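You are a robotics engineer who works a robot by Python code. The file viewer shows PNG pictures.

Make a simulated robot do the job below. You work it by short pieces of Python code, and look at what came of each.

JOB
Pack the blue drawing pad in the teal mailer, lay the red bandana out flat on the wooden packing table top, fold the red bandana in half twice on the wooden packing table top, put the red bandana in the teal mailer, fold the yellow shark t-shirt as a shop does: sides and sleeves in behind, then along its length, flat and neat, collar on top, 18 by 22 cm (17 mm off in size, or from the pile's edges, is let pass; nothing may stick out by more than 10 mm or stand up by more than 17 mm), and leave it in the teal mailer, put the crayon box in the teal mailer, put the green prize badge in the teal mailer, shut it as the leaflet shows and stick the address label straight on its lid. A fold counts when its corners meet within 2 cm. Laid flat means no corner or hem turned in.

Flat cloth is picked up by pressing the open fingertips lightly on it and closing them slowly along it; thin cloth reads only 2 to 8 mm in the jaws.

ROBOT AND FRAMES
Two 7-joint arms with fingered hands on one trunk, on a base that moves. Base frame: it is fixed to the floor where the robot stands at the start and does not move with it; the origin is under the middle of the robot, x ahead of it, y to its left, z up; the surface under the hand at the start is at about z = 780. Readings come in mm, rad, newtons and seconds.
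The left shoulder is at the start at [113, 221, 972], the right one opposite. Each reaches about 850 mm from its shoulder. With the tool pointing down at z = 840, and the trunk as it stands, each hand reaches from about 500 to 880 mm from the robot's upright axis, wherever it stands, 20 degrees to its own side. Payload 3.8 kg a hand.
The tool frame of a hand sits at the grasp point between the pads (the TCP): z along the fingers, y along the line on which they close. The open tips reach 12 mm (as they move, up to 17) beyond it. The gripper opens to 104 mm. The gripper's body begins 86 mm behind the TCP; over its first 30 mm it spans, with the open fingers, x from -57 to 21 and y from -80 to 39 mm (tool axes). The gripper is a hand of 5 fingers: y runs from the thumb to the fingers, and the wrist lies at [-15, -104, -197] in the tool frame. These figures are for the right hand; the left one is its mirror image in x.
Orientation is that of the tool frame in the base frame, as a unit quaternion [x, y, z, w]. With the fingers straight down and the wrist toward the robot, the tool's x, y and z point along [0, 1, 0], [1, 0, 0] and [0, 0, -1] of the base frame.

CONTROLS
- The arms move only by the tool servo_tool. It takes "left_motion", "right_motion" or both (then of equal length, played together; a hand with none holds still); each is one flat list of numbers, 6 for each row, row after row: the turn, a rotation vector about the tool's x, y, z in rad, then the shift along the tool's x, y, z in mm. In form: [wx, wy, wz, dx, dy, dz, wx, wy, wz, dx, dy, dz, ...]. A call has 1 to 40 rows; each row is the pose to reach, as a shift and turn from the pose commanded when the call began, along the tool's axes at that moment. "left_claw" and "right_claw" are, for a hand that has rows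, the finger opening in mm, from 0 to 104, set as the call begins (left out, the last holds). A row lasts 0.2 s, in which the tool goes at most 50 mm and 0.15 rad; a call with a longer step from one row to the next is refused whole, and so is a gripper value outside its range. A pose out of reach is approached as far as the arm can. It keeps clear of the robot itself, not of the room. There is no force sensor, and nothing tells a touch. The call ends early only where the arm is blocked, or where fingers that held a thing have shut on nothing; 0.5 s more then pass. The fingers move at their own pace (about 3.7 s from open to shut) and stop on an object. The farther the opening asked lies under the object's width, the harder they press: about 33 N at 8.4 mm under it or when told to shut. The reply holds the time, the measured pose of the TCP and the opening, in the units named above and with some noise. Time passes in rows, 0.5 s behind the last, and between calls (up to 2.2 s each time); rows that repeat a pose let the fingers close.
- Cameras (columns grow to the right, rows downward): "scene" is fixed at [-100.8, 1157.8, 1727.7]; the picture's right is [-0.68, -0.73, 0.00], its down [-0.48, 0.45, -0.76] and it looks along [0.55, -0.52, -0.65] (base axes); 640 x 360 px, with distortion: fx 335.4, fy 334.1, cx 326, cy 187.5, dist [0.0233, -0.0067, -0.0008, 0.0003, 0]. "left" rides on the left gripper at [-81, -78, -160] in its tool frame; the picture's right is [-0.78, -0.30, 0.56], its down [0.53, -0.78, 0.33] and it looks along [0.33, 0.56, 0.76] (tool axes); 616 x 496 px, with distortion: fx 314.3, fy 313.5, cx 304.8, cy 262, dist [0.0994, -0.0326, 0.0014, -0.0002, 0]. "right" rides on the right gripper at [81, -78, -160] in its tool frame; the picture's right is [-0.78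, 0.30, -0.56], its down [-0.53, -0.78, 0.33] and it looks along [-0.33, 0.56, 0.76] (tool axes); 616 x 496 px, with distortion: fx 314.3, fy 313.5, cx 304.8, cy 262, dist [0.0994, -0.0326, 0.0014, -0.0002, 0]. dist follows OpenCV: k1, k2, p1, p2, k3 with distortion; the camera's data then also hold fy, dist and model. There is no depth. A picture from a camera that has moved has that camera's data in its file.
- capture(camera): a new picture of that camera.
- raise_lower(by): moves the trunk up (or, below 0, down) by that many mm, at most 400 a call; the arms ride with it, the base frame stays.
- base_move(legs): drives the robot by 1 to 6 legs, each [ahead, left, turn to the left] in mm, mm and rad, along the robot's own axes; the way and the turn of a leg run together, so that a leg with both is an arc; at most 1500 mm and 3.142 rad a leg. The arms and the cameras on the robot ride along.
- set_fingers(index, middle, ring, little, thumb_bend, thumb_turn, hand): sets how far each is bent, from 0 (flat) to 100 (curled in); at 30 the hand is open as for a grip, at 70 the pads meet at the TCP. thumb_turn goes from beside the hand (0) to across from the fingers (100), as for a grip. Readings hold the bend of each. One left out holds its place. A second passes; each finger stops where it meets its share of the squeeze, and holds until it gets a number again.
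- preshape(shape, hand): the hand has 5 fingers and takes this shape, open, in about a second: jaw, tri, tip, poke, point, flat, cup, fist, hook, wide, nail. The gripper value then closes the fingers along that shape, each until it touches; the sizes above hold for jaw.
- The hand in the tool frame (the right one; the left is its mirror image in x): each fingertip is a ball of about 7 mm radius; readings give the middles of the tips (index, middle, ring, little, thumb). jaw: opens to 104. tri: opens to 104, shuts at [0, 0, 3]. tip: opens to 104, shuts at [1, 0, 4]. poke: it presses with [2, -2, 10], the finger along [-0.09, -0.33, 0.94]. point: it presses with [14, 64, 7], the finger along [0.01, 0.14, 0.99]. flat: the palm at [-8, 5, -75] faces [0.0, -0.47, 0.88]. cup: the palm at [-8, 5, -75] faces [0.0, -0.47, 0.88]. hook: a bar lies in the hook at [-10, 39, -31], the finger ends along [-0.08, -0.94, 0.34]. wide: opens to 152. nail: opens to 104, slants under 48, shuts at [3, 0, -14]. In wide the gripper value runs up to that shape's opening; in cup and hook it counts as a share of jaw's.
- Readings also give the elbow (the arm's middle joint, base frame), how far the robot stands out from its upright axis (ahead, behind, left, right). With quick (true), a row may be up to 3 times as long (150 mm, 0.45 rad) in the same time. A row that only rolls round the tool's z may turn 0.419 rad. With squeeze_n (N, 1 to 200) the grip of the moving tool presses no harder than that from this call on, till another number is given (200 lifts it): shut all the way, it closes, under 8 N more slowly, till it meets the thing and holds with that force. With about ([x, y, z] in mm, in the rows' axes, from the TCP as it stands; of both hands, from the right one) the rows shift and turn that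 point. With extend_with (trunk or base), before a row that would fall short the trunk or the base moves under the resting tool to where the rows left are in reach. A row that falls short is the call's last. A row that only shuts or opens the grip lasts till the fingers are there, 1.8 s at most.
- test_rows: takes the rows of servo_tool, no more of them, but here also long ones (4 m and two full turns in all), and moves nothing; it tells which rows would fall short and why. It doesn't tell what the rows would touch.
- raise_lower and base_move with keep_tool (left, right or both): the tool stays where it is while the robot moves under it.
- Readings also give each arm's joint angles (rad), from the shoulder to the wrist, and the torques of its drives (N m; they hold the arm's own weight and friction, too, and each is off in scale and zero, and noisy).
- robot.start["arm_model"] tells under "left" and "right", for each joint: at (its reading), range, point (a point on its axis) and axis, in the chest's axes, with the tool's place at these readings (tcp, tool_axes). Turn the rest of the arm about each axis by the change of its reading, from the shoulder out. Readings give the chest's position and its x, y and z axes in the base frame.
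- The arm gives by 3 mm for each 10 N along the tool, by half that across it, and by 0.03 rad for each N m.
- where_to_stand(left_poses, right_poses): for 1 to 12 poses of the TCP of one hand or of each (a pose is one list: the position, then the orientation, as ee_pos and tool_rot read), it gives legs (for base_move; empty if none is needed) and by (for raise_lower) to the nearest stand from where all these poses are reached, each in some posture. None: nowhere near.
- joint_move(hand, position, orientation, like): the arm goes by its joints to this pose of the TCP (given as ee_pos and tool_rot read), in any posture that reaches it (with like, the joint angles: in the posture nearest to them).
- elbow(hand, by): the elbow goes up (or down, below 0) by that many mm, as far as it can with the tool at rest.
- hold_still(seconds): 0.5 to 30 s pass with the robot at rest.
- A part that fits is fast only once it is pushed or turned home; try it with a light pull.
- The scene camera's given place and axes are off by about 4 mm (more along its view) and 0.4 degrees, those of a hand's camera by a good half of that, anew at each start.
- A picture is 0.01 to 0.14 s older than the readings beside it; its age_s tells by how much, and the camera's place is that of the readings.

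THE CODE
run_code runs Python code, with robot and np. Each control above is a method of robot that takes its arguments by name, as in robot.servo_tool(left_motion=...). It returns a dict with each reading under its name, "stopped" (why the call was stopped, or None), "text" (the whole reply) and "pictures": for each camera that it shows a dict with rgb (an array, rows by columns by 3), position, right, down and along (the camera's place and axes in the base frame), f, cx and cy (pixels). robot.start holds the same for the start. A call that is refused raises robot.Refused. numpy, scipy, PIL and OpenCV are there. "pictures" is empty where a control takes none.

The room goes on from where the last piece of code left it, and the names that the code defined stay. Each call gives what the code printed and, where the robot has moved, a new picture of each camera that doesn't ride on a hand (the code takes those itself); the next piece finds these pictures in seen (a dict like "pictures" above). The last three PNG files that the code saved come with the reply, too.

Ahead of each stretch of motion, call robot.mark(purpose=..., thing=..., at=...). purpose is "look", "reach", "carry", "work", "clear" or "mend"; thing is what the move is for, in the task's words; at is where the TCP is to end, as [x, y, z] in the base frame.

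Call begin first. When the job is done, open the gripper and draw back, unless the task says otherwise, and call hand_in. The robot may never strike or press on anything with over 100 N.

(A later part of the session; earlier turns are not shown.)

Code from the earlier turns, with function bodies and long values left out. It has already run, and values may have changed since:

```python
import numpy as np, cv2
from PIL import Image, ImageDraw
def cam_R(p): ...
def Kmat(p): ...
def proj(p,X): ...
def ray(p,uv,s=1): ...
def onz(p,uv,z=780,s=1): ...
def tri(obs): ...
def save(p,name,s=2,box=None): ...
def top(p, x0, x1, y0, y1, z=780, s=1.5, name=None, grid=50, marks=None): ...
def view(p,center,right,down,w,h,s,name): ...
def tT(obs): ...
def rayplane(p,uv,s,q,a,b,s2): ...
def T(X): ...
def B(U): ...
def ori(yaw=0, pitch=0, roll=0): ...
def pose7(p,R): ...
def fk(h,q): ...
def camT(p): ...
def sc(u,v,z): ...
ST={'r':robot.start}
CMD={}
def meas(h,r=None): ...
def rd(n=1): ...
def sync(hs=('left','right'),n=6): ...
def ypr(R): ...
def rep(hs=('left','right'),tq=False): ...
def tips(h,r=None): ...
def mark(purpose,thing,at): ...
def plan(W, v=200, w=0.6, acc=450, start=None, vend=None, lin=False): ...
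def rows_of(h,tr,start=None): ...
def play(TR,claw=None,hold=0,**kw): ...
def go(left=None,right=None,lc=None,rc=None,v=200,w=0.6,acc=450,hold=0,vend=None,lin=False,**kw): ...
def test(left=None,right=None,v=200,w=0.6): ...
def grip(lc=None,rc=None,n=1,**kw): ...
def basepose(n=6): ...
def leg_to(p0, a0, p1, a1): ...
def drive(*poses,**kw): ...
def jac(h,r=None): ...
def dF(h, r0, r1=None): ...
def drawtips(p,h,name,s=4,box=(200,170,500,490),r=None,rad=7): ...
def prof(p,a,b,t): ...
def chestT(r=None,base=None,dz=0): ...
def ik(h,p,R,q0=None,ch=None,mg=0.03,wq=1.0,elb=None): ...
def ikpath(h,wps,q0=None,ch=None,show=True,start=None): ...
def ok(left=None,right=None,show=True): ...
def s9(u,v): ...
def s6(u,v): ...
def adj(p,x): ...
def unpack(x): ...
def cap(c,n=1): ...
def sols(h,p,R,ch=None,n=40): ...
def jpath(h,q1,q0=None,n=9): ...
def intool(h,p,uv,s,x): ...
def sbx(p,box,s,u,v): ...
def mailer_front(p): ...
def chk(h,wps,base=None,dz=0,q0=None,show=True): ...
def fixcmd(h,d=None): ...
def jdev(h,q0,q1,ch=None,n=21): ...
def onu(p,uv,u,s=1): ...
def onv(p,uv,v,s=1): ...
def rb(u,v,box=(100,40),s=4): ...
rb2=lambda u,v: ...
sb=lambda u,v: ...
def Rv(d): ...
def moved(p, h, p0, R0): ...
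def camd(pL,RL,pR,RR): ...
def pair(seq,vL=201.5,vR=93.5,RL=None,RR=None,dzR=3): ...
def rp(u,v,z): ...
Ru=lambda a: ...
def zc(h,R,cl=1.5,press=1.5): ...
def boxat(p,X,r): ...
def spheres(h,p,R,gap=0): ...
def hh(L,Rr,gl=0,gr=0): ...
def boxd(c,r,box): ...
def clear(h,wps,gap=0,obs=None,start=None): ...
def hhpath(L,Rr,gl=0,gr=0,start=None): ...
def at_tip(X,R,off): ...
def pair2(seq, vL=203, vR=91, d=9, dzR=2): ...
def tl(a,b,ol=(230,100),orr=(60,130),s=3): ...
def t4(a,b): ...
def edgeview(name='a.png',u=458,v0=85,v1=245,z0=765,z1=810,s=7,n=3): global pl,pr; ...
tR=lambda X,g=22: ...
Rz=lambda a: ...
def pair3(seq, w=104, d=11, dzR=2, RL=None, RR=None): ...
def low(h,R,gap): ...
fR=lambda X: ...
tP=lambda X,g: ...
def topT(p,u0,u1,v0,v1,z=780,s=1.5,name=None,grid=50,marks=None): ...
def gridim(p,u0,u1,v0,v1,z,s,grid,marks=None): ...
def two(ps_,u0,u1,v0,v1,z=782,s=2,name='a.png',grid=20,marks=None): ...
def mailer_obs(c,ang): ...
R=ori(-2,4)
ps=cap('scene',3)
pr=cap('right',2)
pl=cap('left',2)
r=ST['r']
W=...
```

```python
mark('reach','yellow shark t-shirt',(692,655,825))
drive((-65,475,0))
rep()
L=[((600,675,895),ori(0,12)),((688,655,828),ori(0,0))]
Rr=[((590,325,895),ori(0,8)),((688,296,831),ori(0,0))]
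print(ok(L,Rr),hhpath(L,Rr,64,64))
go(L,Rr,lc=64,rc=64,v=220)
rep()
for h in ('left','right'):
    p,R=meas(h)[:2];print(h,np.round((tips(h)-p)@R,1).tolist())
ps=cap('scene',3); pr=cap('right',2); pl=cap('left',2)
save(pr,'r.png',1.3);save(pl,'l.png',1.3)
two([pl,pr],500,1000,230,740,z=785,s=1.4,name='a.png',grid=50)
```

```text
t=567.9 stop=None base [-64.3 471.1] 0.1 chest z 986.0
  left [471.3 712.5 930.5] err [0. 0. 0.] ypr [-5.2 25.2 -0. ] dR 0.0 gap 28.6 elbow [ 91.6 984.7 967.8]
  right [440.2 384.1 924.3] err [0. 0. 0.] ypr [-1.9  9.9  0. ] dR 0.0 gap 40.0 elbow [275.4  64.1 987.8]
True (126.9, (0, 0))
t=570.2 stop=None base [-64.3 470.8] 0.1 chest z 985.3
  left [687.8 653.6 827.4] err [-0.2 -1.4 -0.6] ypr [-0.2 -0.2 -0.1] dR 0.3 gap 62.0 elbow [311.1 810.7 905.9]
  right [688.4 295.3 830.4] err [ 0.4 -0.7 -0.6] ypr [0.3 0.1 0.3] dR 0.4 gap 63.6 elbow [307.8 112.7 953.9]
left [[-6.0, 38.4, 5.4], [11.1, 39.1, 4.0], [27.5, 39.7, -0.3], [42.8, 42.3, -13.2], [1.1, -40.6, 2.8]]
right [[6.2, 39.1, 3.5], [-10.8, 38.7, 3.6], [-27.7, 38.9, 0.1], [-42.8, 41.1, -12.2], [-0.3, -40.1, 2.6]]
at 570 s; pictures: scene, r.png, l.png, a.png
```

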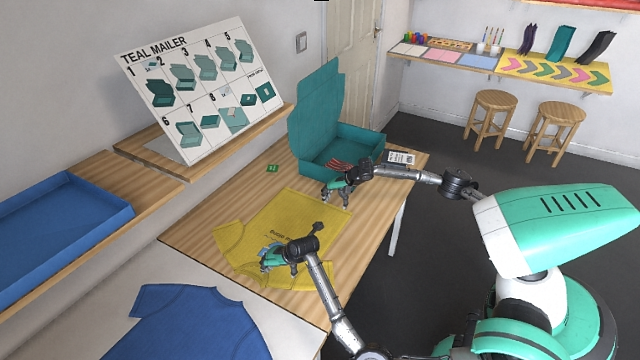

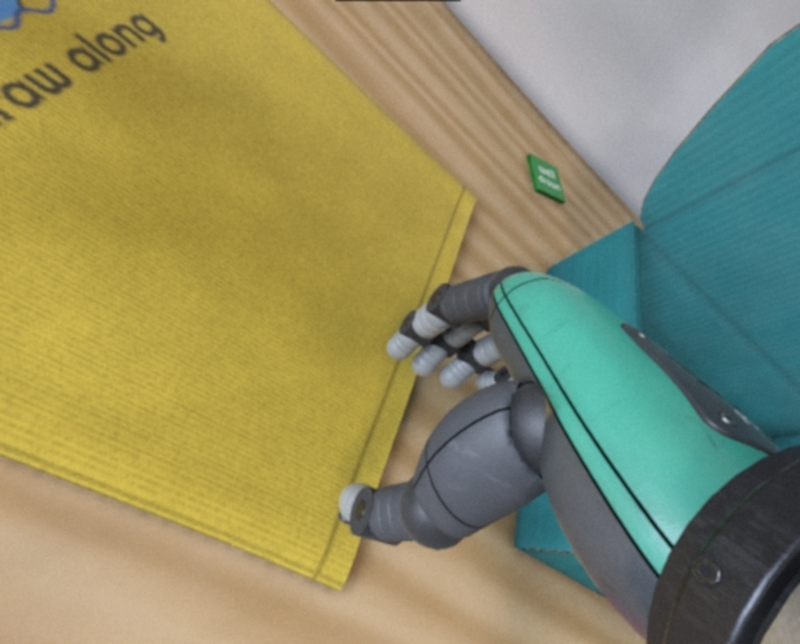

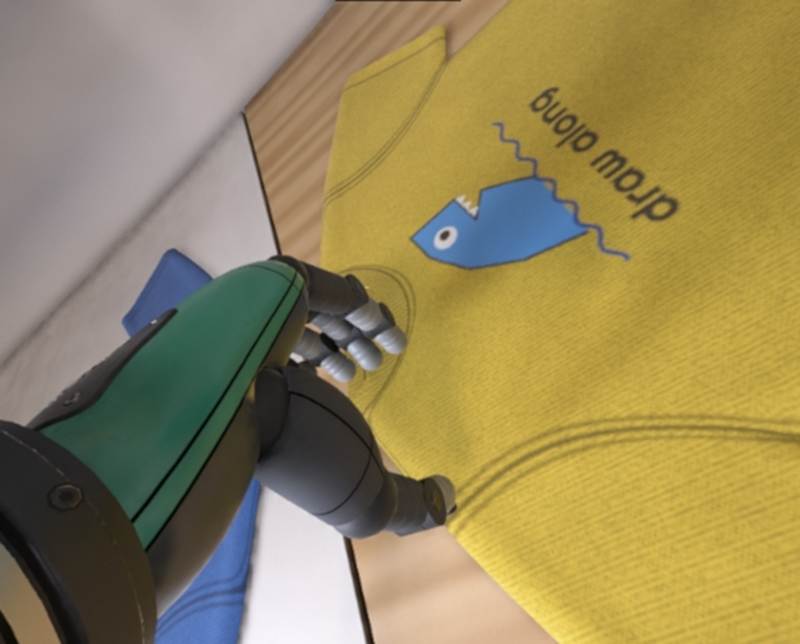

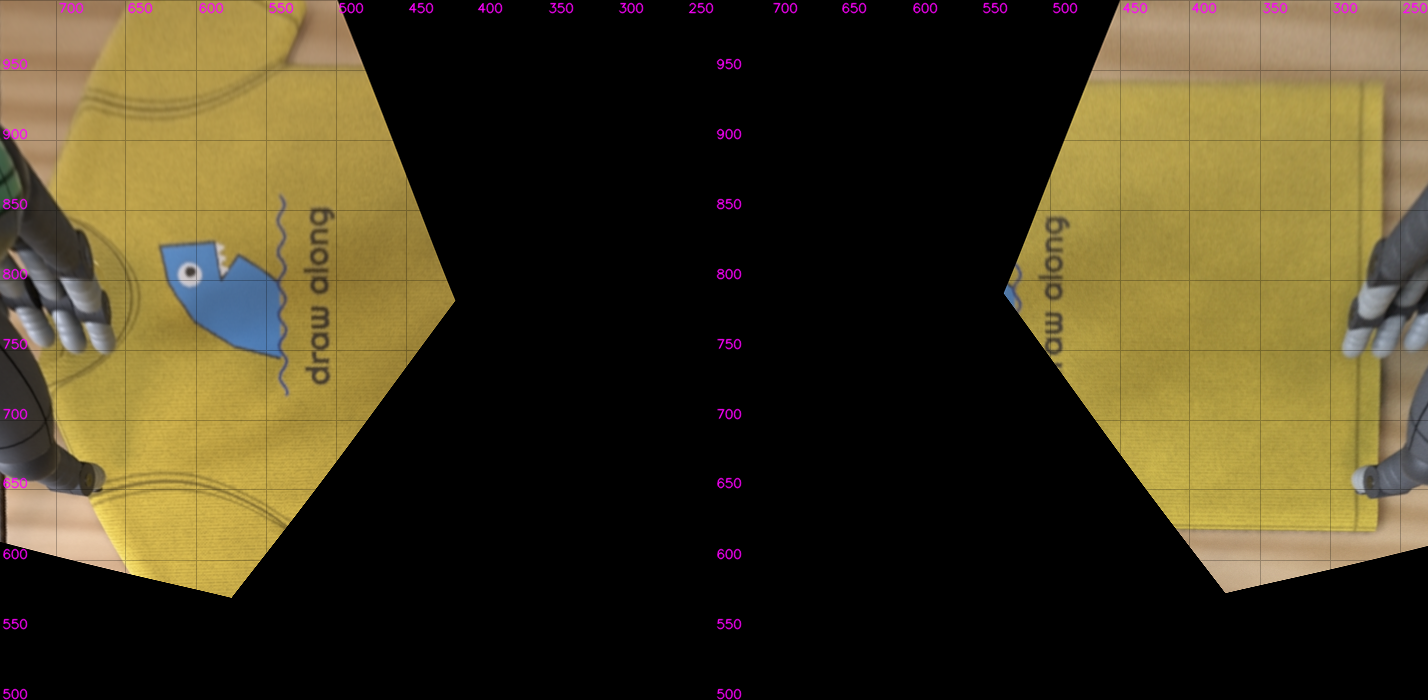

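```python
mark('reach','yellow shark t-shirt',(693,655,788))
R0=ori(0,0)
go([((693,655,803),R0),((693,655,788.5),R0)],[((691,296,806),R0),((691,296,792),R0)],v=70)
rep()
mark('work','yellow shark t-shirt',(693,655,789))
grip(lc=0,rc=0,n=4,squeeze_n=22)
rep()
if ST['r']['left_finger_gap']>14 or ST['r']['right_finger_gap']>14:
    grip(lc=0,rc=0,n=3);rep()
ps=cap('scene',3); pr=cap('right',2); pl=cap('left',2)
save(pr,'r.png',1.5);save(pl,'l.png',1.5)
topT(ps,480,1100,220,760,z=785,s=1.3,name='a.png',grid=50)
```

```text
t=571.5 stop=None base [-64.3 470.8] 0.1 chest z 985.6
  left [693.4 654.1 791.9] err [ 0.4 -0.9  3.4] ypr [-0.3  0.2 -0.1] dR 0.4 gap 62.0 elbow [306.8 810.2 891. ]
  right [690.8 295.5 793.5] err [-0.2 -0.5  1.5] ypr [0.1 0.3 0.4] dR 0.5 gap 63.7 elbow [307.  113.2 937.9]
t=575.5 stop=None base [-64.3 470.8] 0.1 chest z 985.3
  left [693.  654.1 793.5] err [-0.  -0.9  5. ] ypr [-0.3  0.1 -0.2] dR 0.4 gap 0.0 elbow [307.6 809.7 891. ]
  right [690.  295.8 794.6] err [-1.  -0.2  2.6] ypr [ 0.1 -0.1  0.1] dR 0.2 gap 0.0 elbow [307.1 113.9 938. ]
at 576 s; pictures: scene, r.png, l.png, a.png
```

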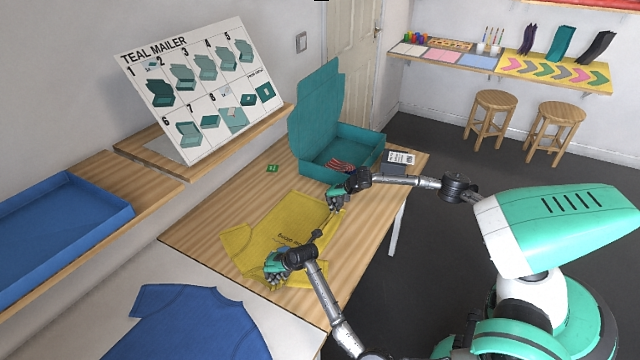

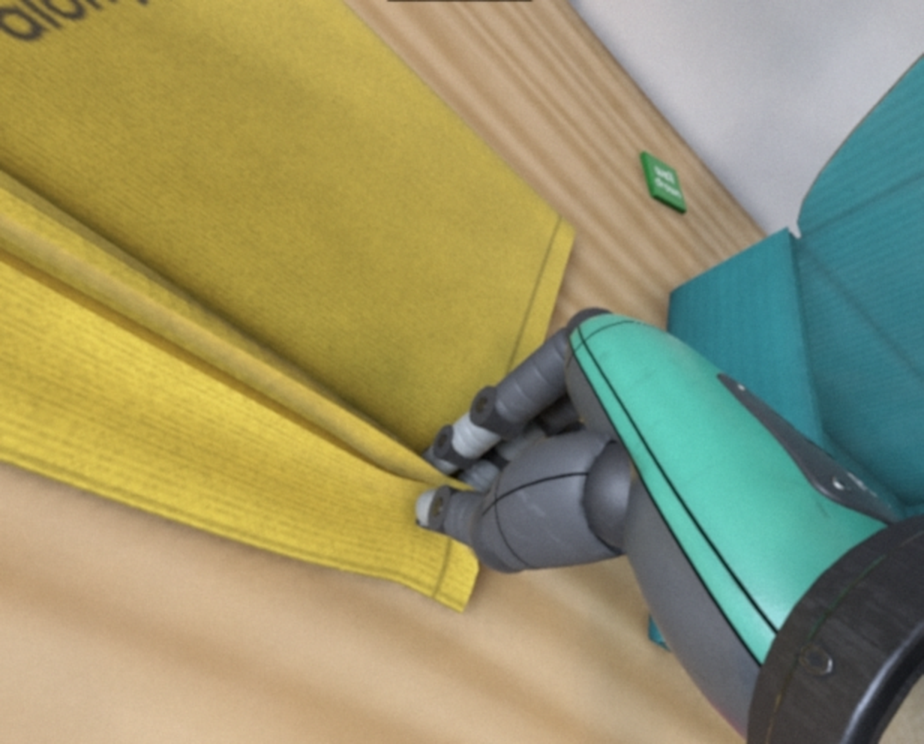

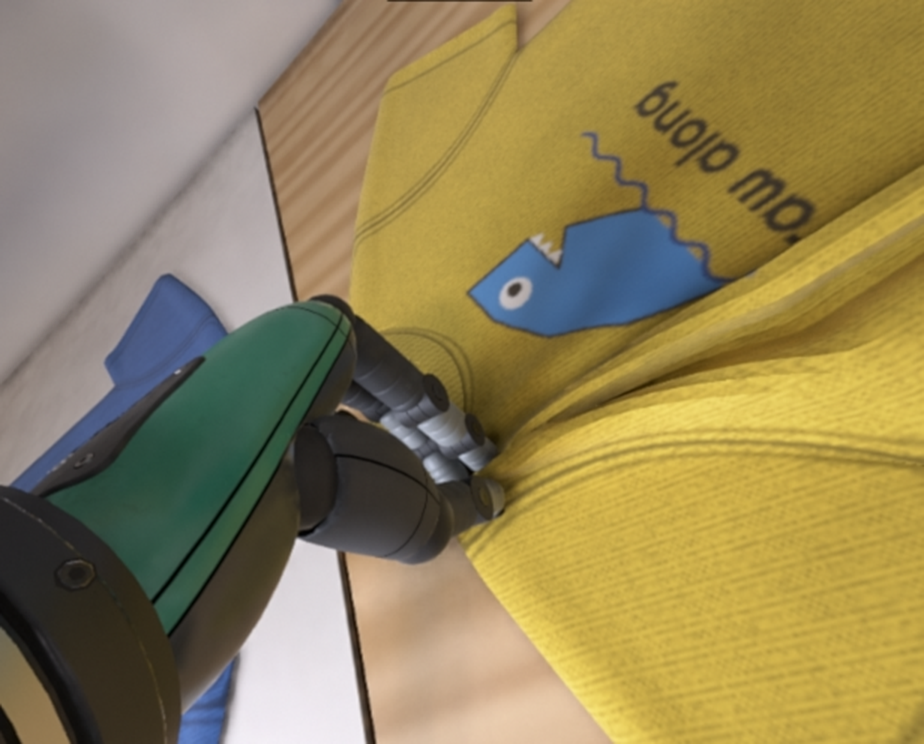

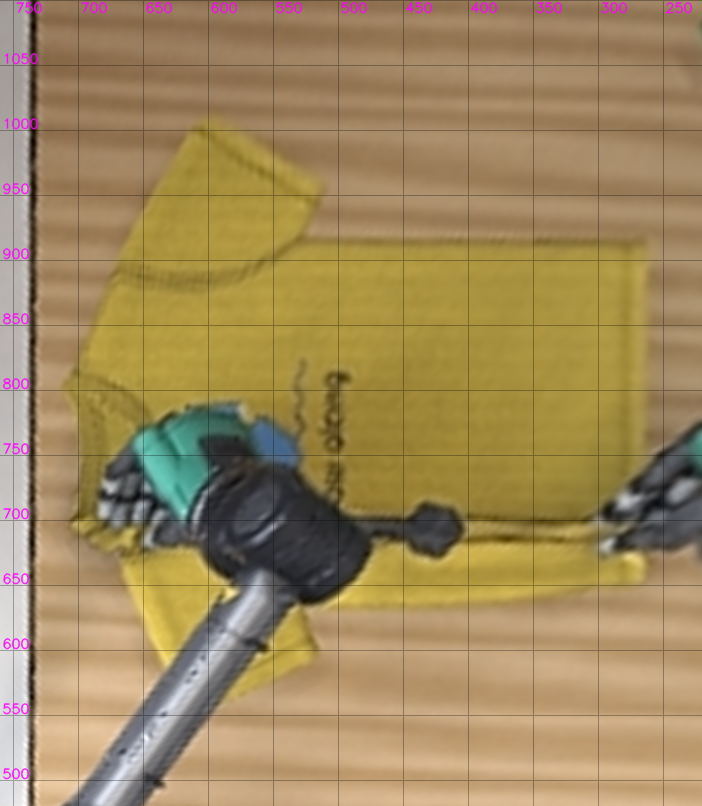

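```python
mark('work','yellow shark t-shirt',(675,656,950))
go([((692,656,840),ori(0,3)),((675,656,950),ori(0,14))],[((690,295,843),ori(0,3)),((674,295,953),ori(0,14))],v=110)
rep()
ps=cap('scene',3); pr=cap('right',2); pl=cap('left',2)
save(pr,'r.png',1.5);save(pl,'l.png',1.5);save(ps,'s.png',4,(190,130,430,320))
```

```text
t=577.7 stop=None base [-64.3 470.8] 0.1 chest z 986.5
  left [675.2 655.  950.5] err [ 0.2 -1.   0.5] ypr [-0.1 13.9 -0.2] dR 0.2 gap 0.0 elbow [304.7 832.7 934. ]
  right [674.6 293.7 952.7] err [ 0.6 -1.3 -0.3] ypr [ 0.1 14.   0.4] dR 0.4 gap 0.0 elbow [292.1  86.4 988. ]
at 580 s; pictures: scene, r.png, l.png, s.png
```

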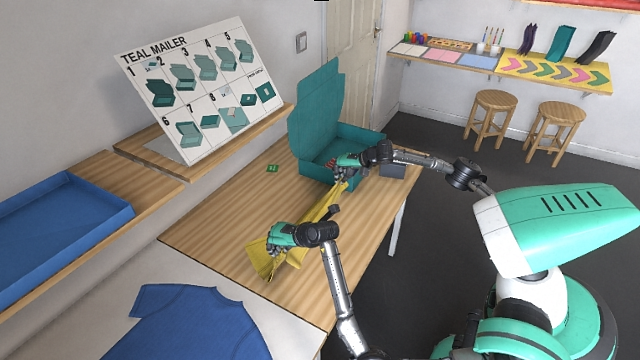

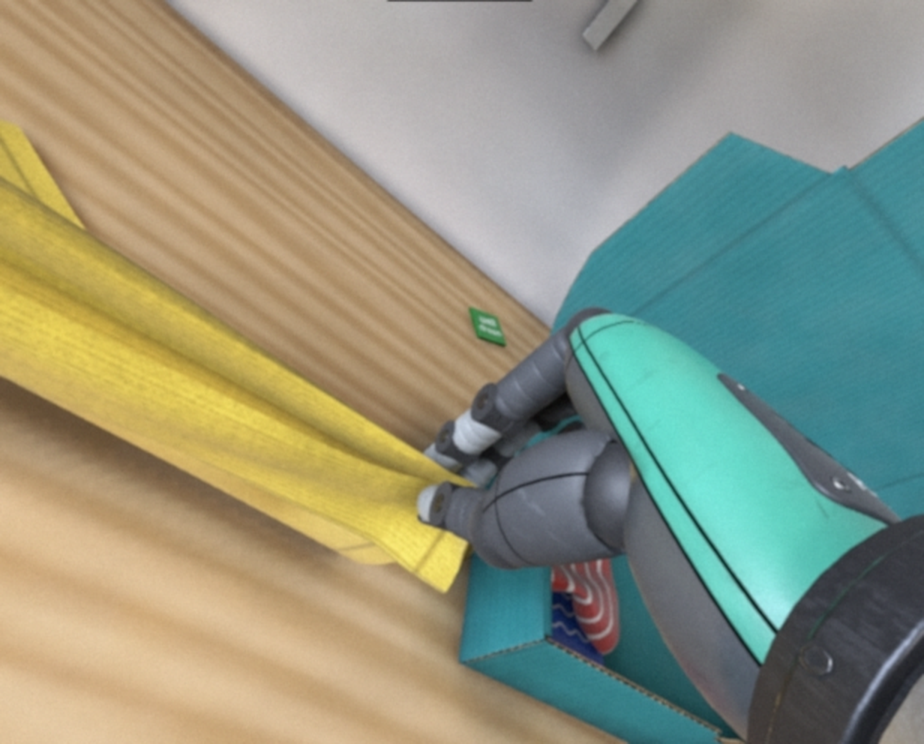

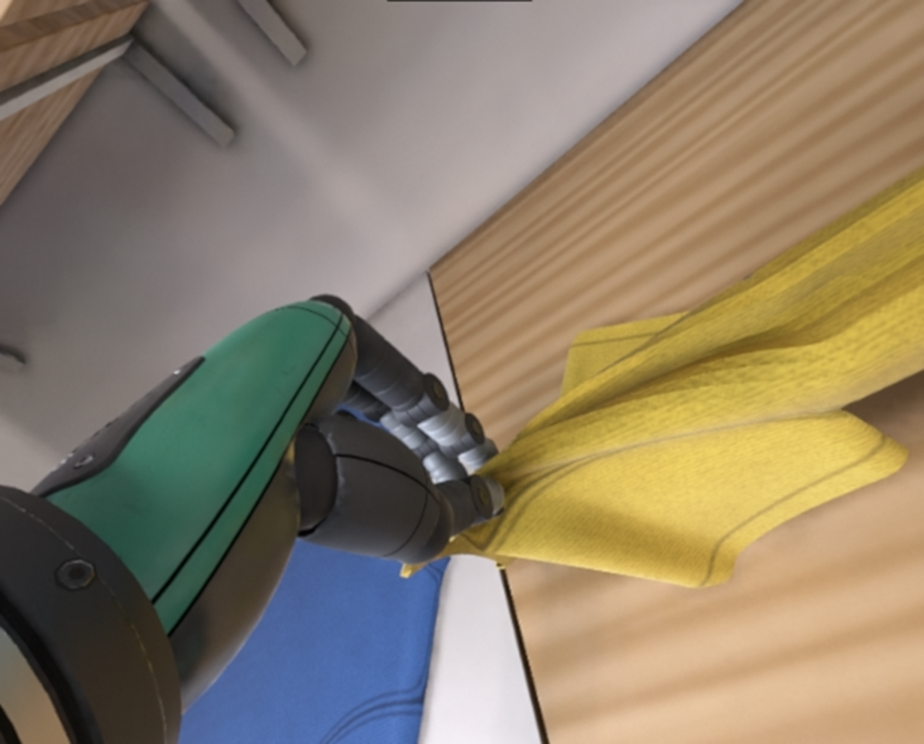

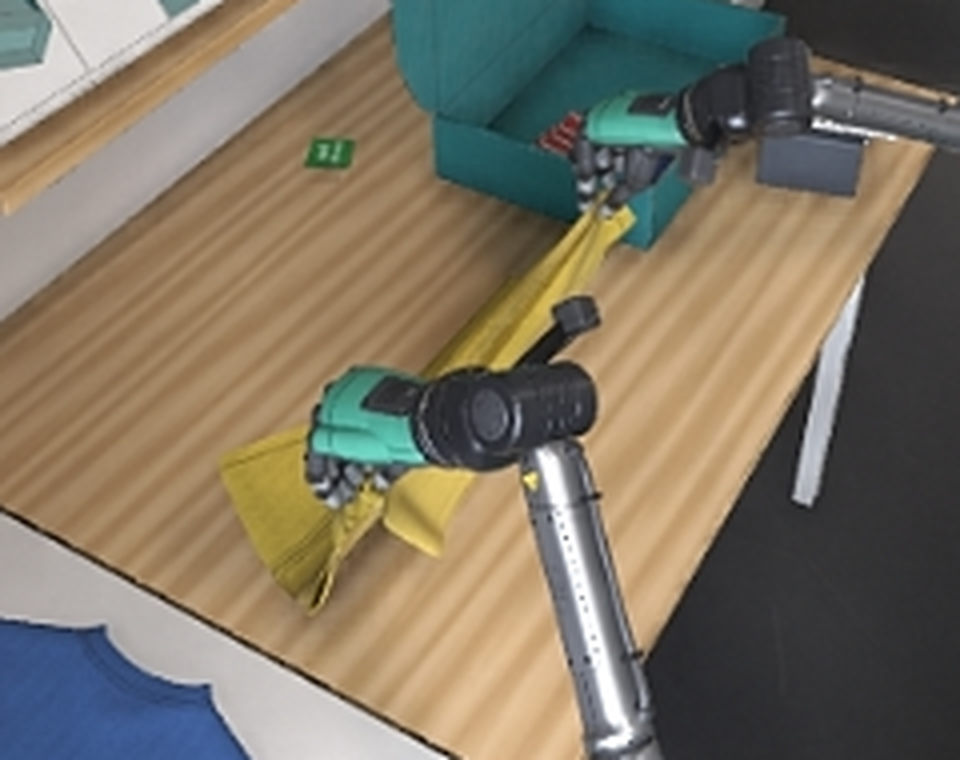

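```python
ims=[]
for p,n in ((pl,'l'),(pr,'r')):
    view(camT(p),(675,480,880),(0,-1,0),(0,0,-1),520,260,2,'t.png');ims.append(np.array(Image.open('t.png')))
im=np.vstack(ims).copy()
for k in (0,1):
    for z in range(780,1001,20):
        y=int((880+130-z)*2)+k*ims[0].shape[0];cv2.line(im,(0,y),(im.shape[1],y),(60,60,60),1);cv2.putText(im,str(z),(2,y-2),0,.4,(255,0,255))
Image.fromarray(im).save('a.png')
print(ST['r']['left_joint torques'],ST['r']['right_joint torques'])
for h in ('left','right'):
    p,R=meas(h)[:2];print(h,np.round((tips(h)-p)@R,1).tolist())
```

```text
[17.58, 0.4, 6.27, 2.27, -0.61, 0.67, -0.06] [16.47, 0.46, 7.99, 1.22, -0.62, 0.75, 0.05]
left [[-6.4, 5.2, 5.1], [9.9, 3.5, 3.9], [28.2, 0.3, 0.0], [41.6, 2.4, -12.0], [-1.8, -10.6, 3.6]]
right [[6.8, 5.8, 4.7], [-11.2, 8.1, 6.1], [-28.1, 0.1, -0.1], [-43.0, 1.8, -11.5], [1.2, -10.2, 3.5]]
at 580 s; pictures: t.png, a.png
```

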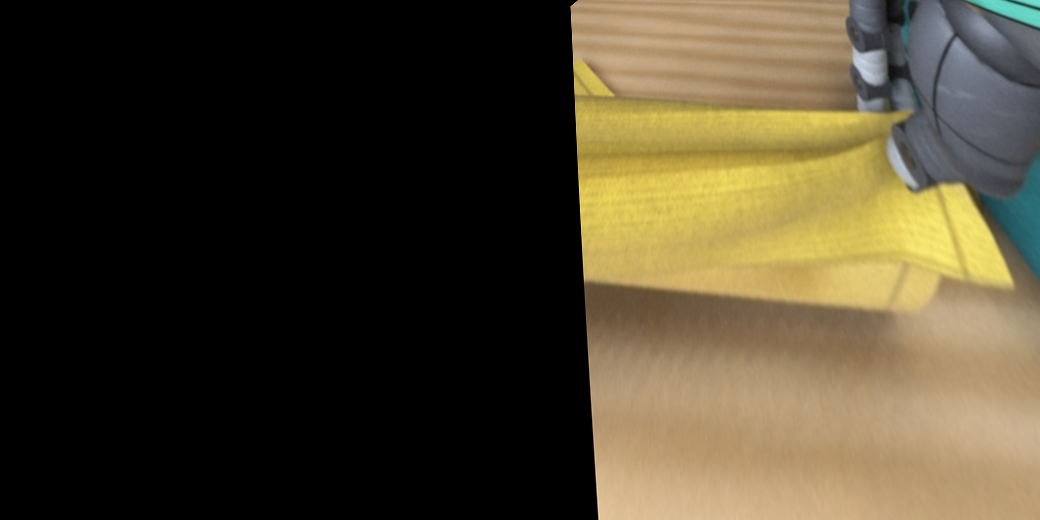

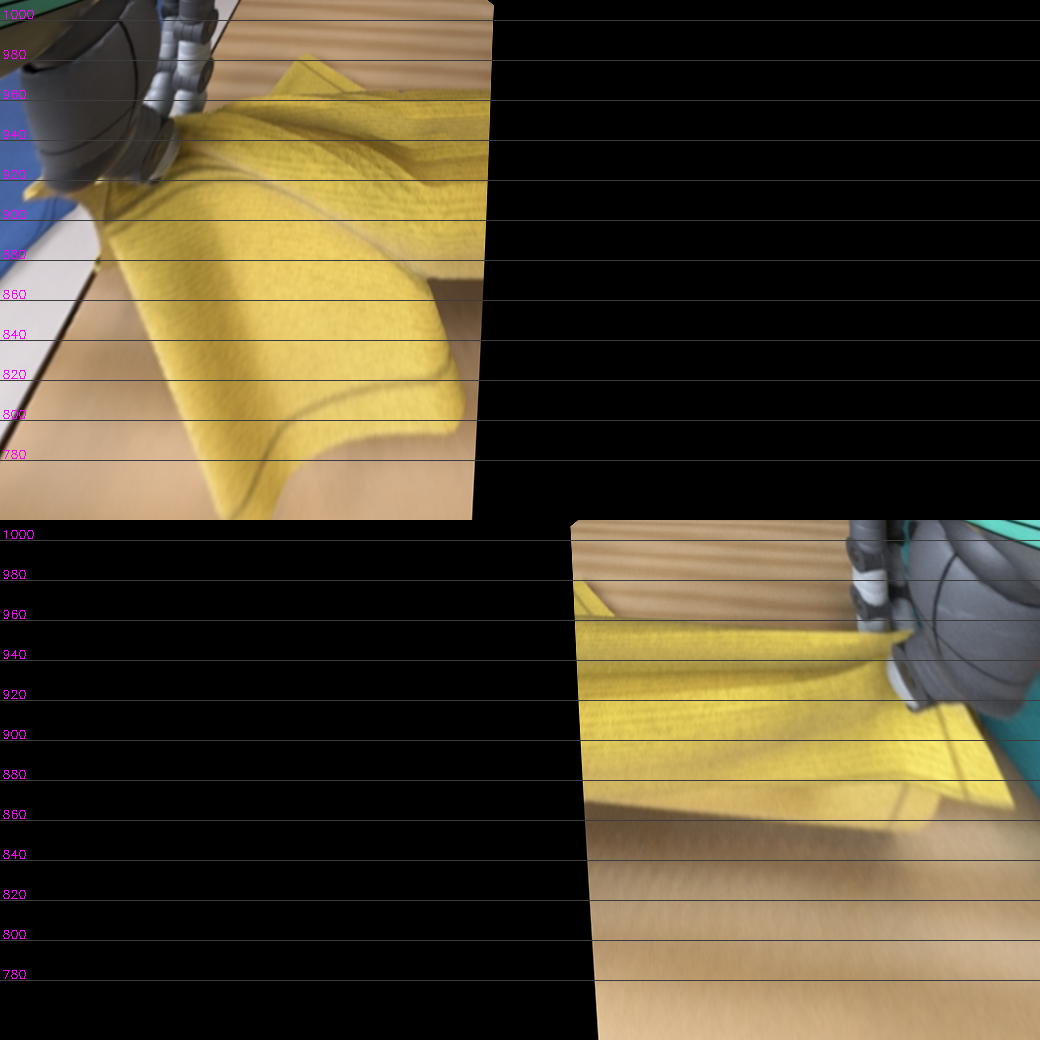

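```python
psi=-14.5
dd=np.array([np.cos(np.radians(psi)),np.sin(np.radians(psi)),0]);ee=np.array([-dd[1],dd[0],0])
PR=np.array([654,270,808.]);PL=PR+362*ee+[0,0,-3]
print(PL)
WL1=[((450,660,1100),ori(-5,35)),((470,680,900),ori(-10,15)),((620,650,850),ori(psi,0)),(PL,ori(psi,-12))]
WR1=[((425,300,1100),ori(-5,35)),((410,325,900),ori(-10,15)),((530,300,850),ori(psi,0)),(PR,ori(psi,-12))]
WL2=[((430,615,770),ori(psi,60)),((460,610,787),ori(psi,60)),((560,585,900),ori(psi,20)),((705,547,810),ori(psi,-12))]
WR2=[((430,320,770),ori(psi,60)),((460,315,790),ori(psi,60)),((490,307,830),ori(psi,20)),((545,293,810),ori(psi,-12))]
for b in [(-64,471,0),(-64,471,-10),(-64,560,-10),(-90,560,-14),(-64,560,-14),(-30,471,0),(-90,471,-10)]:
    print(b,[round(chk(h,W,base=b,show=False)[1]) for h,W in (('left',WL1[:2]),('right',WR1[:2]),('left',WL1[2:]),('right',WR1[2:]),('left',WL2[:2]),('right',WR2[:2]),('left',WL2[2:]),('right',WR2[2:]))])
```

```text
[744.6 620.5 805. ]
(-64, 471, 0) [0, 15, 16, 0, 4, 0, 0, 0]
(-64, 471, -10) [3, 0, 0, 0, 23, 0, 0, 0]
(-64, 560, -10) [5, 0, 0, 0, 14, 0, 0, 0]
(-90, 560, -14) [0, 0, 1, 4, 11, 0, 0, 0]
(-64, 560, -14) [16, 0, 0, 0, 22, 0, 0, 0]
(-30, 471, 0) [4, 38, 0, 0, 22, 4, 0, 5]
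(-90, 471, -10) [0, 0, 6, 0, 10, 0, 0, 0]
at 580 s; pictures: none, as the robot has not moved
```

```python
def two_h(u,v,z,psi,pitch,w=362,dz=2):
    e=Rz(psi)@np.array([0,1.,0]);c=np.array([u,v,z],float);R=ori(psi,pitch)
    return (c+e*w/2,R),(c-e*w/2+[0,0,dz],R)
def seq2(S,w=362):
    P=[two_h(*s,w=w) for s in S];return [p[0] for p in P],[p[1] for p in P]
L,Rr=seq2([(620,476,1040,0,22),(520,478,1100,0,30),(450,480,1100,0,33)],w=363)
print(ok(L,Rr))
mark('work','yellow shark t-shirt',L[-1][0])
go(L,Rr,v=150,acc=300)
rep()
ps=cap('scene',3); pr=cap('right',1); pl=cap('left',1)
save(pr,'r.png',1.3);save(pl,'l.png',1.3);save(ps,'s.png',4,(230,130,470,320))
```

```text
True
t=582.7 stop=None base [-64.2 470.8] 0.1 chest z 985.8
  left [ 450.8  661.4 1099.9] err [ 0.8 -0.1 -0.1] ypr [ 0.  32.8  0.1] dR 0.2 gap 0.0 elbow [234.8 920.2 989.3]
  right [ 450.7  297.1 1101.3] err [ 0.7 -1.4 -0.7] ypr [ 0.1 33.   0.3] dR 0.4 gap 0.0 elbow [ 208.    10.1 1029.2]
at 584 s; pictures: scene, r.png, l.png, s.png
```

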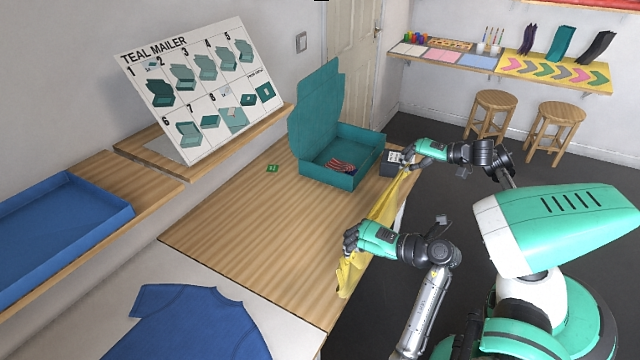

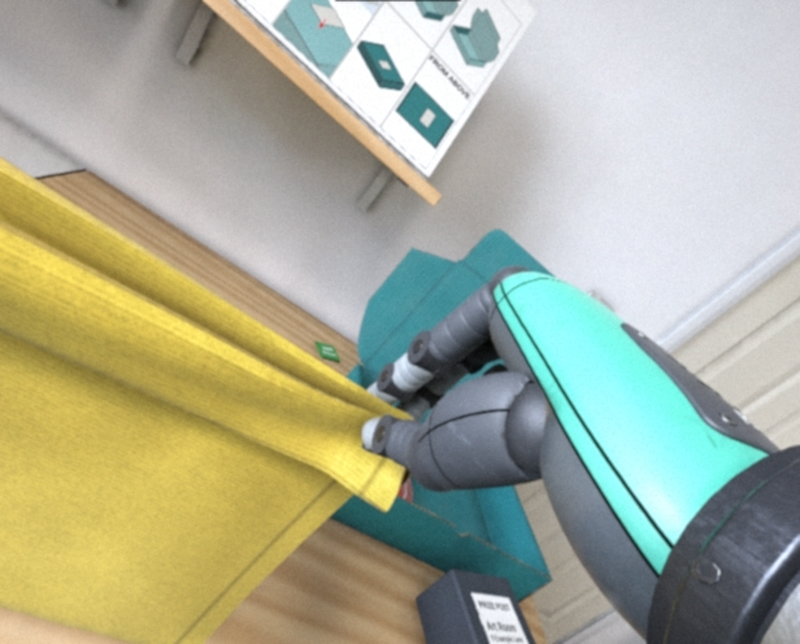

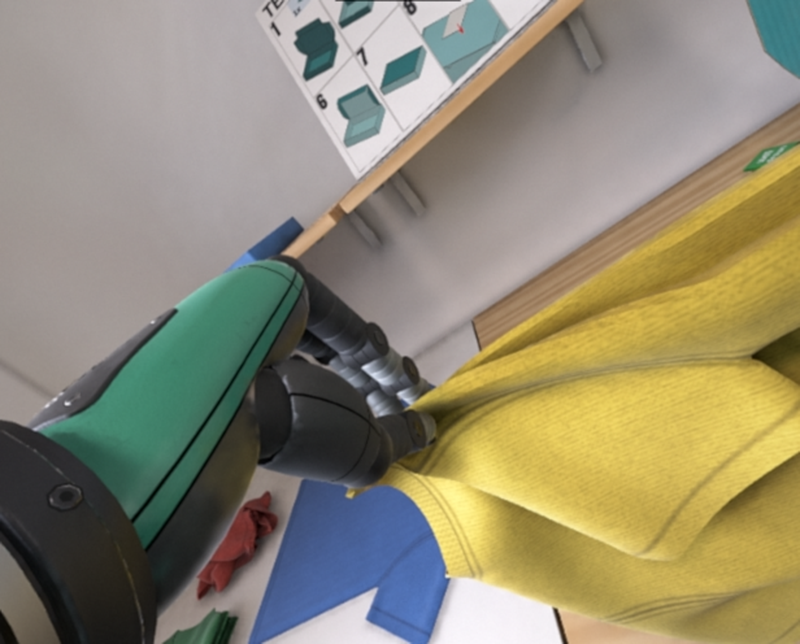

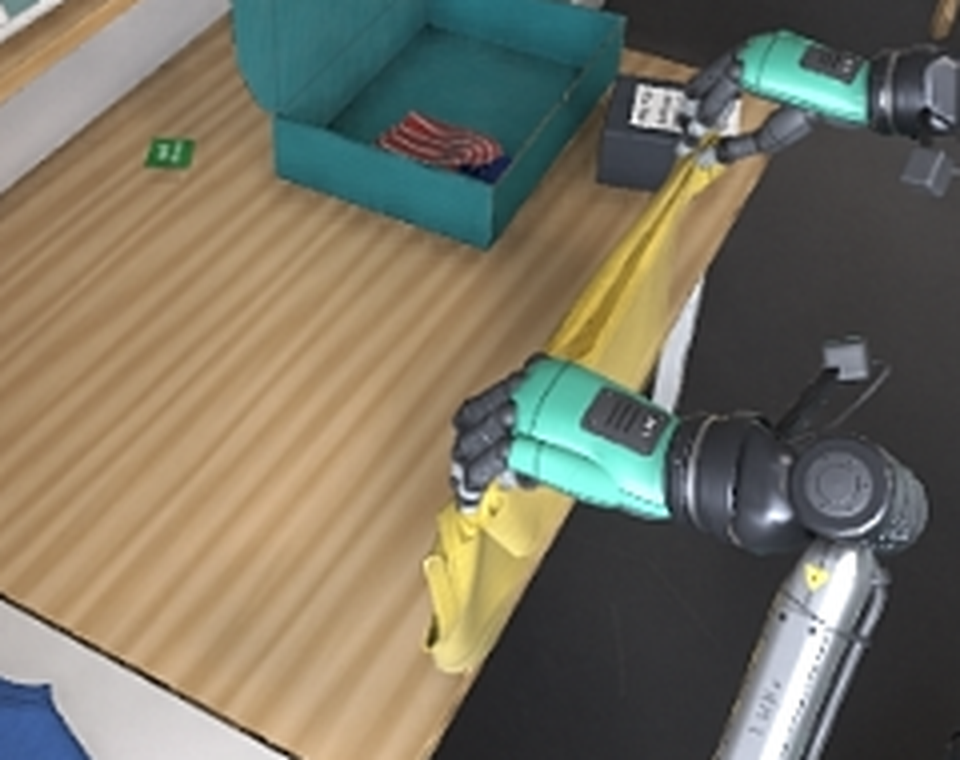

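```python
ps=cap('scene',4)
save(ps,'s.png',10,(320,225,400,315))
c=camT(ps)
for X in [(472,600,780),(450,600,780),(450,600,820),(450,710,950),(450,670,860),(450,510,840),(472,700,780),(472,500,780)]:
    print(X,np.round((np.array(proj(c,np.array([X],float))).ravel()-[320,225])*10))
```

```text
(472, 600, 780) [291. 715.]
(450, 600, 780) [355. 746.]
(450, 600, 820) [362. 675.]
(450, 710, 950) [208. 730.]
(450, 670, 860) [264. 790.]
(450, 510, 840) [488. 420.]
(472, 700, 780) [140. 982.]
(472, 500, 780) [424. 479.]
at 584 s; pictures: s.png
```

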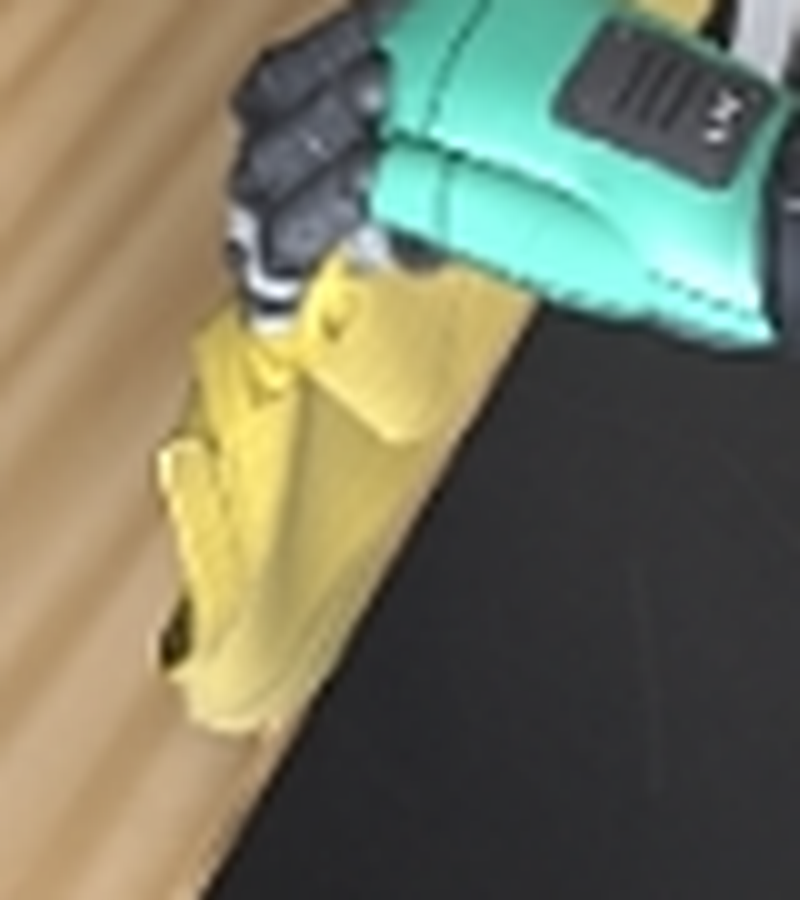

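```python
for b in [(-64,471,0),(-95,500,-8),(-100,520,-10),(-80,520,-10)]:
  for S in ([(425,480,1110,0,15),(420,480,1020,0,5),(425,480,950,0,0),(470,480,890,-3,0)],[(425,480,1110,0,25),(420,480,1020,0,15),(425,480,950,0,10),(470,480,890,-3,5)],[(699,445,806,-14.5,-12)]):
    L,Rr=seq2(S);print(b,[round(chk('left',[w],base=b,show=False)[1]) for w in L],[round(chk('right',[w],base=b,show=False)[1]) for w in Rr])
L,Rr=seq2([(425,480,1110,0,15),(420,480,1020,0,5),(425,480,950,0,0),(470,480,890,-3,0)]);print(ok(L,Rr))
```

```text
(-64, 471, 0) [0, 0, 0, 0] [0, 0, 0, 0]
(-64, 471, 0) [0, 0, 0, 0] [0, 0, 0, 0]
(-64, 471, 0) [15] [0]
(-95, 500, -8) [0, 0, 0, 0] [0, 0, 0, 0]
(-95, 500, -8) [0, 0, 0, 0] [0, 0, 0, 0]
(-95, 500, -8) [17] [0]
(-100, 520, -10) [0, 0, 0, 0] [0, 0, 0, 0]
(-100, 520, -10) [0, 0, 0, 0] [0, 0, 0, 0]
(-100, 520, -10) [16] [0]
(-80, 520, -10) [0, 0, 0, 0] [0, 0, 0, 0]
(-80, 520, -10) [0, 0, 0, 0] [0, 0, 0, 0]
(-80, 520, -10) [0] [0]
True
at 584 s; pictures: scene
```

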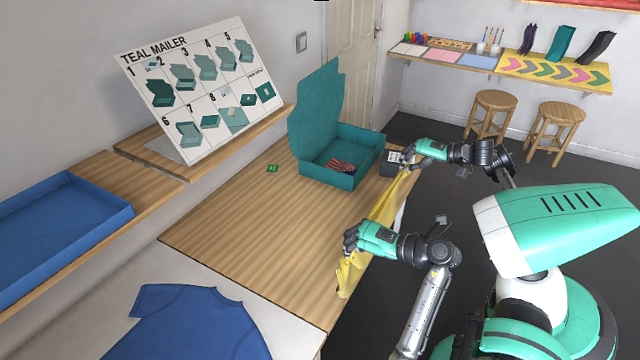

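```python
L,Rr=seq2([(420,480,1100,0,20),(410,480,1040,0,10),(418,480,950,0,2)],w=363)
print(ok(L,Rr))
mark('work','yellow shark t-shirt',L[-1][0])
go(L,Rr,v=120,acc=300)
rep()
ps=cap('scene',3); pr=cap('right',1); pl=cap('left',1)
save(pr,'r.png',1.3);save(pl,'l.png',1.3);save(ps,'s.png',5,(290,170,470,340))
```

```text
True
t=586.9 stop=None base [-64.3 470.8] 0.1 chest z 985.3
  left [418.6 660.9 950.1] err [ 0.6 -0.6  0.1] ypr [0.1 2.1 0.1] dR 0.2 gap 0.0 elbow [196.2 947.3 995.1]
  right [418.3 298.  951.4] err [ 0.3 -0.5 -0.6] ypr [-0.   1.9  0.3] dR 0.3 gap 0.0 elbow [ 205.    4. 1002.]
at 587 s; pictures: scene, r.png, l.png, s.png
```

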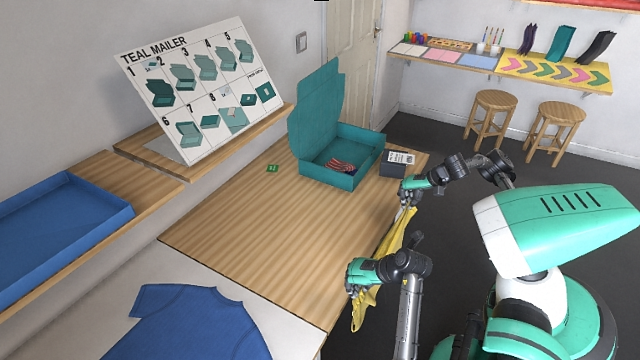

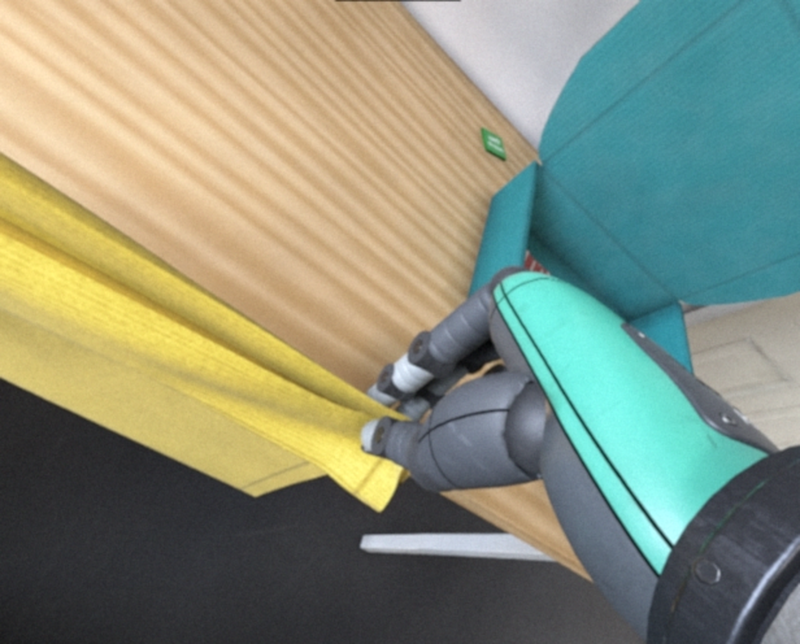

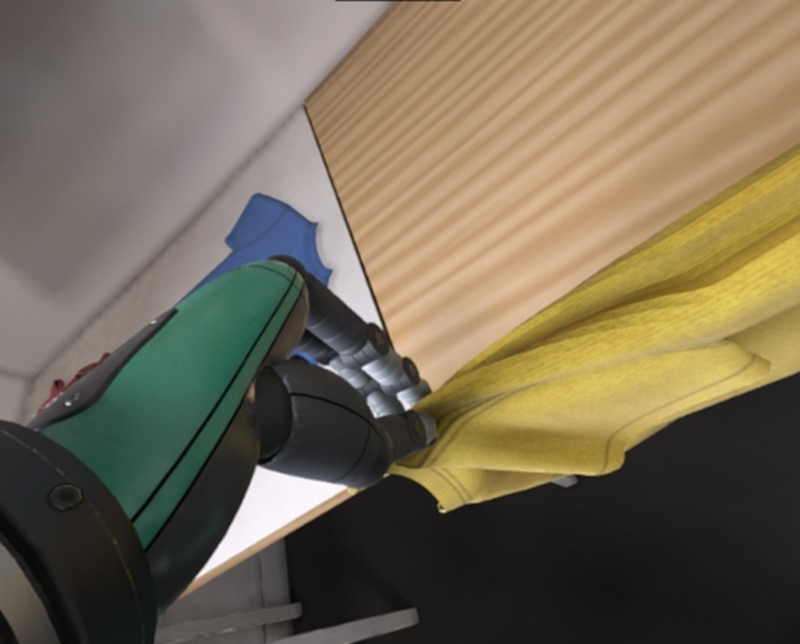

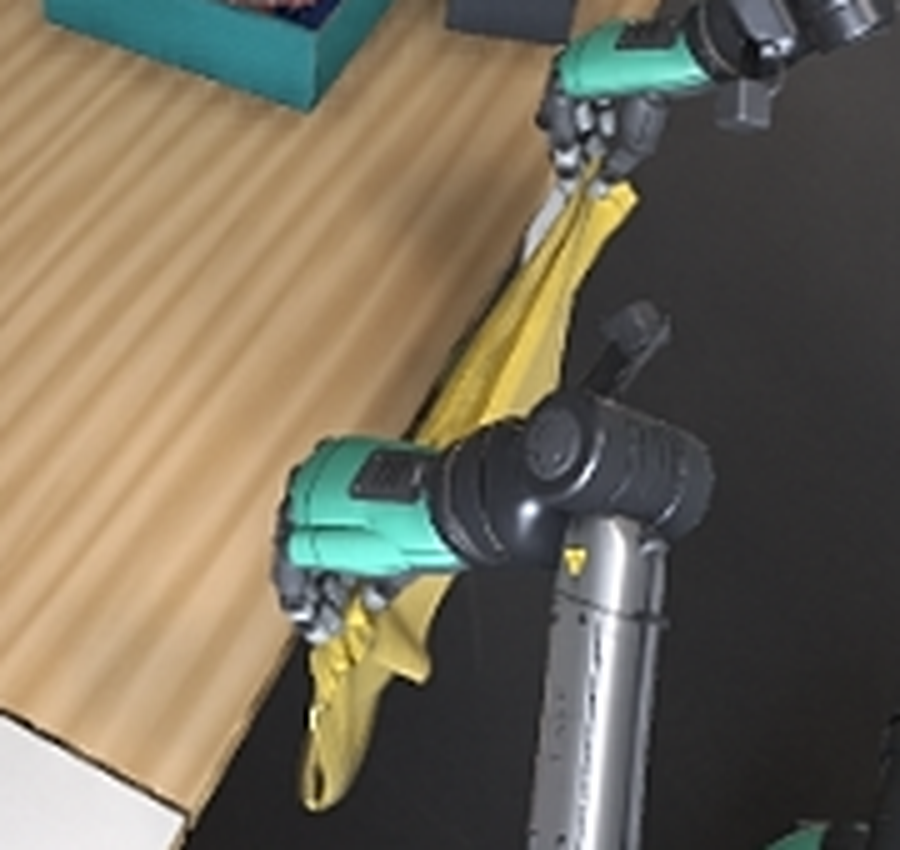

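```python
ps=cap('scene',5)
save(ps,'s.png',12,(335,275,395,340))
c=camT(ps)
for X in [(420,716,839),(420,700,937),(420,676,757),(420,606,634),(420,516,690),(420,606,820),(440,716,839),(440,676,757),(400,676,757)]:
    print(X,np.round((np.array(proj(c,np.array([X],float))).ravel()-[335,275])*12))
save(cap('left',2),'l.png',4,(260,300,480,420))
```

```text
(420, 716, 839) [161. 619.]
(420, 700, 937) [214. 334.]
(420, 676, 757) [218. 643.]
(420, 606, 634) [304. 641.]
(420, 516, 690) [450. 278.]
(420, 606, 820) [354. 282.]
(440, 716, 839) [ 82. 577.]
(440, 676, 757) [145. 604.]
(400, 676, 757) [292. 682.]
at 587 s; pictures: s.png, l.png
```

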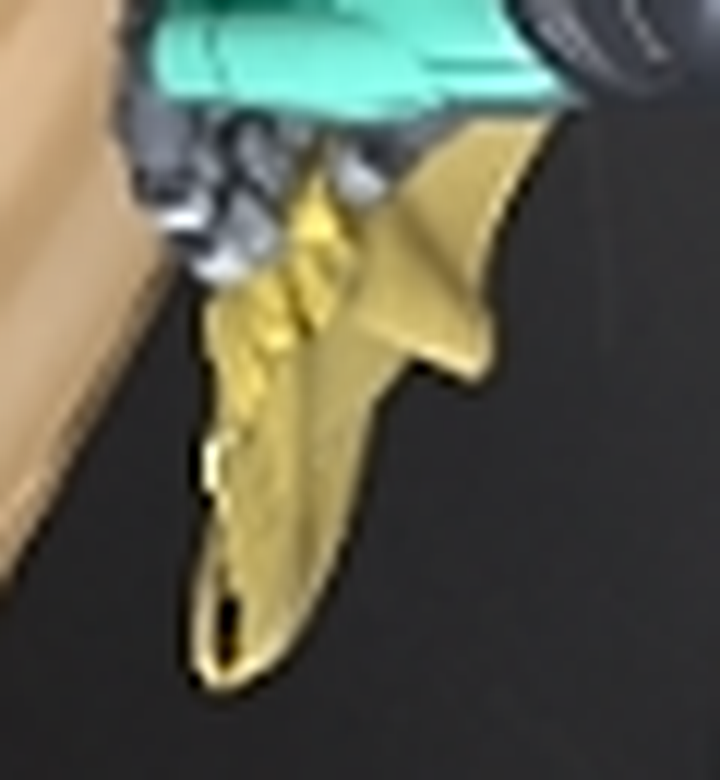

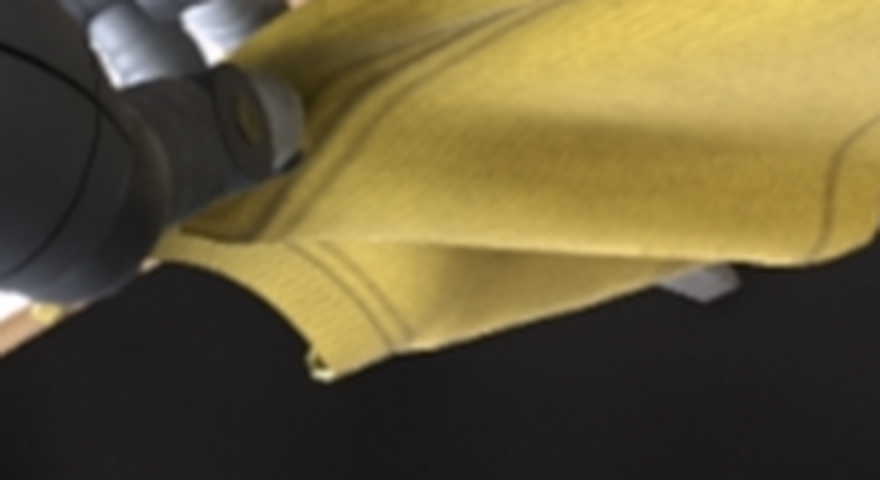

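```python
mark('work','yellow shark t-shirt',(715,622,835))
drive((-76,518,-10))
rep()
L,Rr=seq2([(430,445,880,-11,2),(500,445,850,-12.5,0),(600,445,842,-14,-4),(668,447,835,-14.5,-8)],w=363)
print(ok(L,Rr))
go(L,Rr,v=110,acc=300)
rep()
ps=cap('scene',3); pr=cap('right',1); pl=cap('left',1)
save(pr,'r.png',1.3);save(pl,'l.png',1.3);topT(ps,380,860,180,760,z=785,s=1.6,name='a.png',grid=50)
```

```text
t=588.7 stop=None base [-74.9 517.4] -9.9 chest z 985.2
  left [432.5 618.9 950. ] err [0. 0. 0.] ypr [-10.    2.    0.2] dR 0.0 gap 0.0 elbow [263.4 940.3 995. ]
  right [368.  261.6 950.8] err [0. 0. 0.] ypr [-10.2   1.9   0.3] dR 0.0 gap 0.0 elbow [ 106.1   10.2 1001.9]
True
t=594.4 stop=None base [-75.  517.5] -9.7 chest z 986.4
  left [713.  624.3 835.2] err [-0.5  1.6  0.2] ypr [-14.4  -8.   -0. ] dR 0.1 gap 0.0 elbow [356.  799.6 968. ]
  right [623.2 273.4 838. ] err [0.7 2.1 1. ] ypr [-14.4  -7.9  -0. ] dR 0.1 gap 0.0 elbow [255.2 141.1 973. ]
at 595 s; pictures: scene, r.png, l.png, a.png
```

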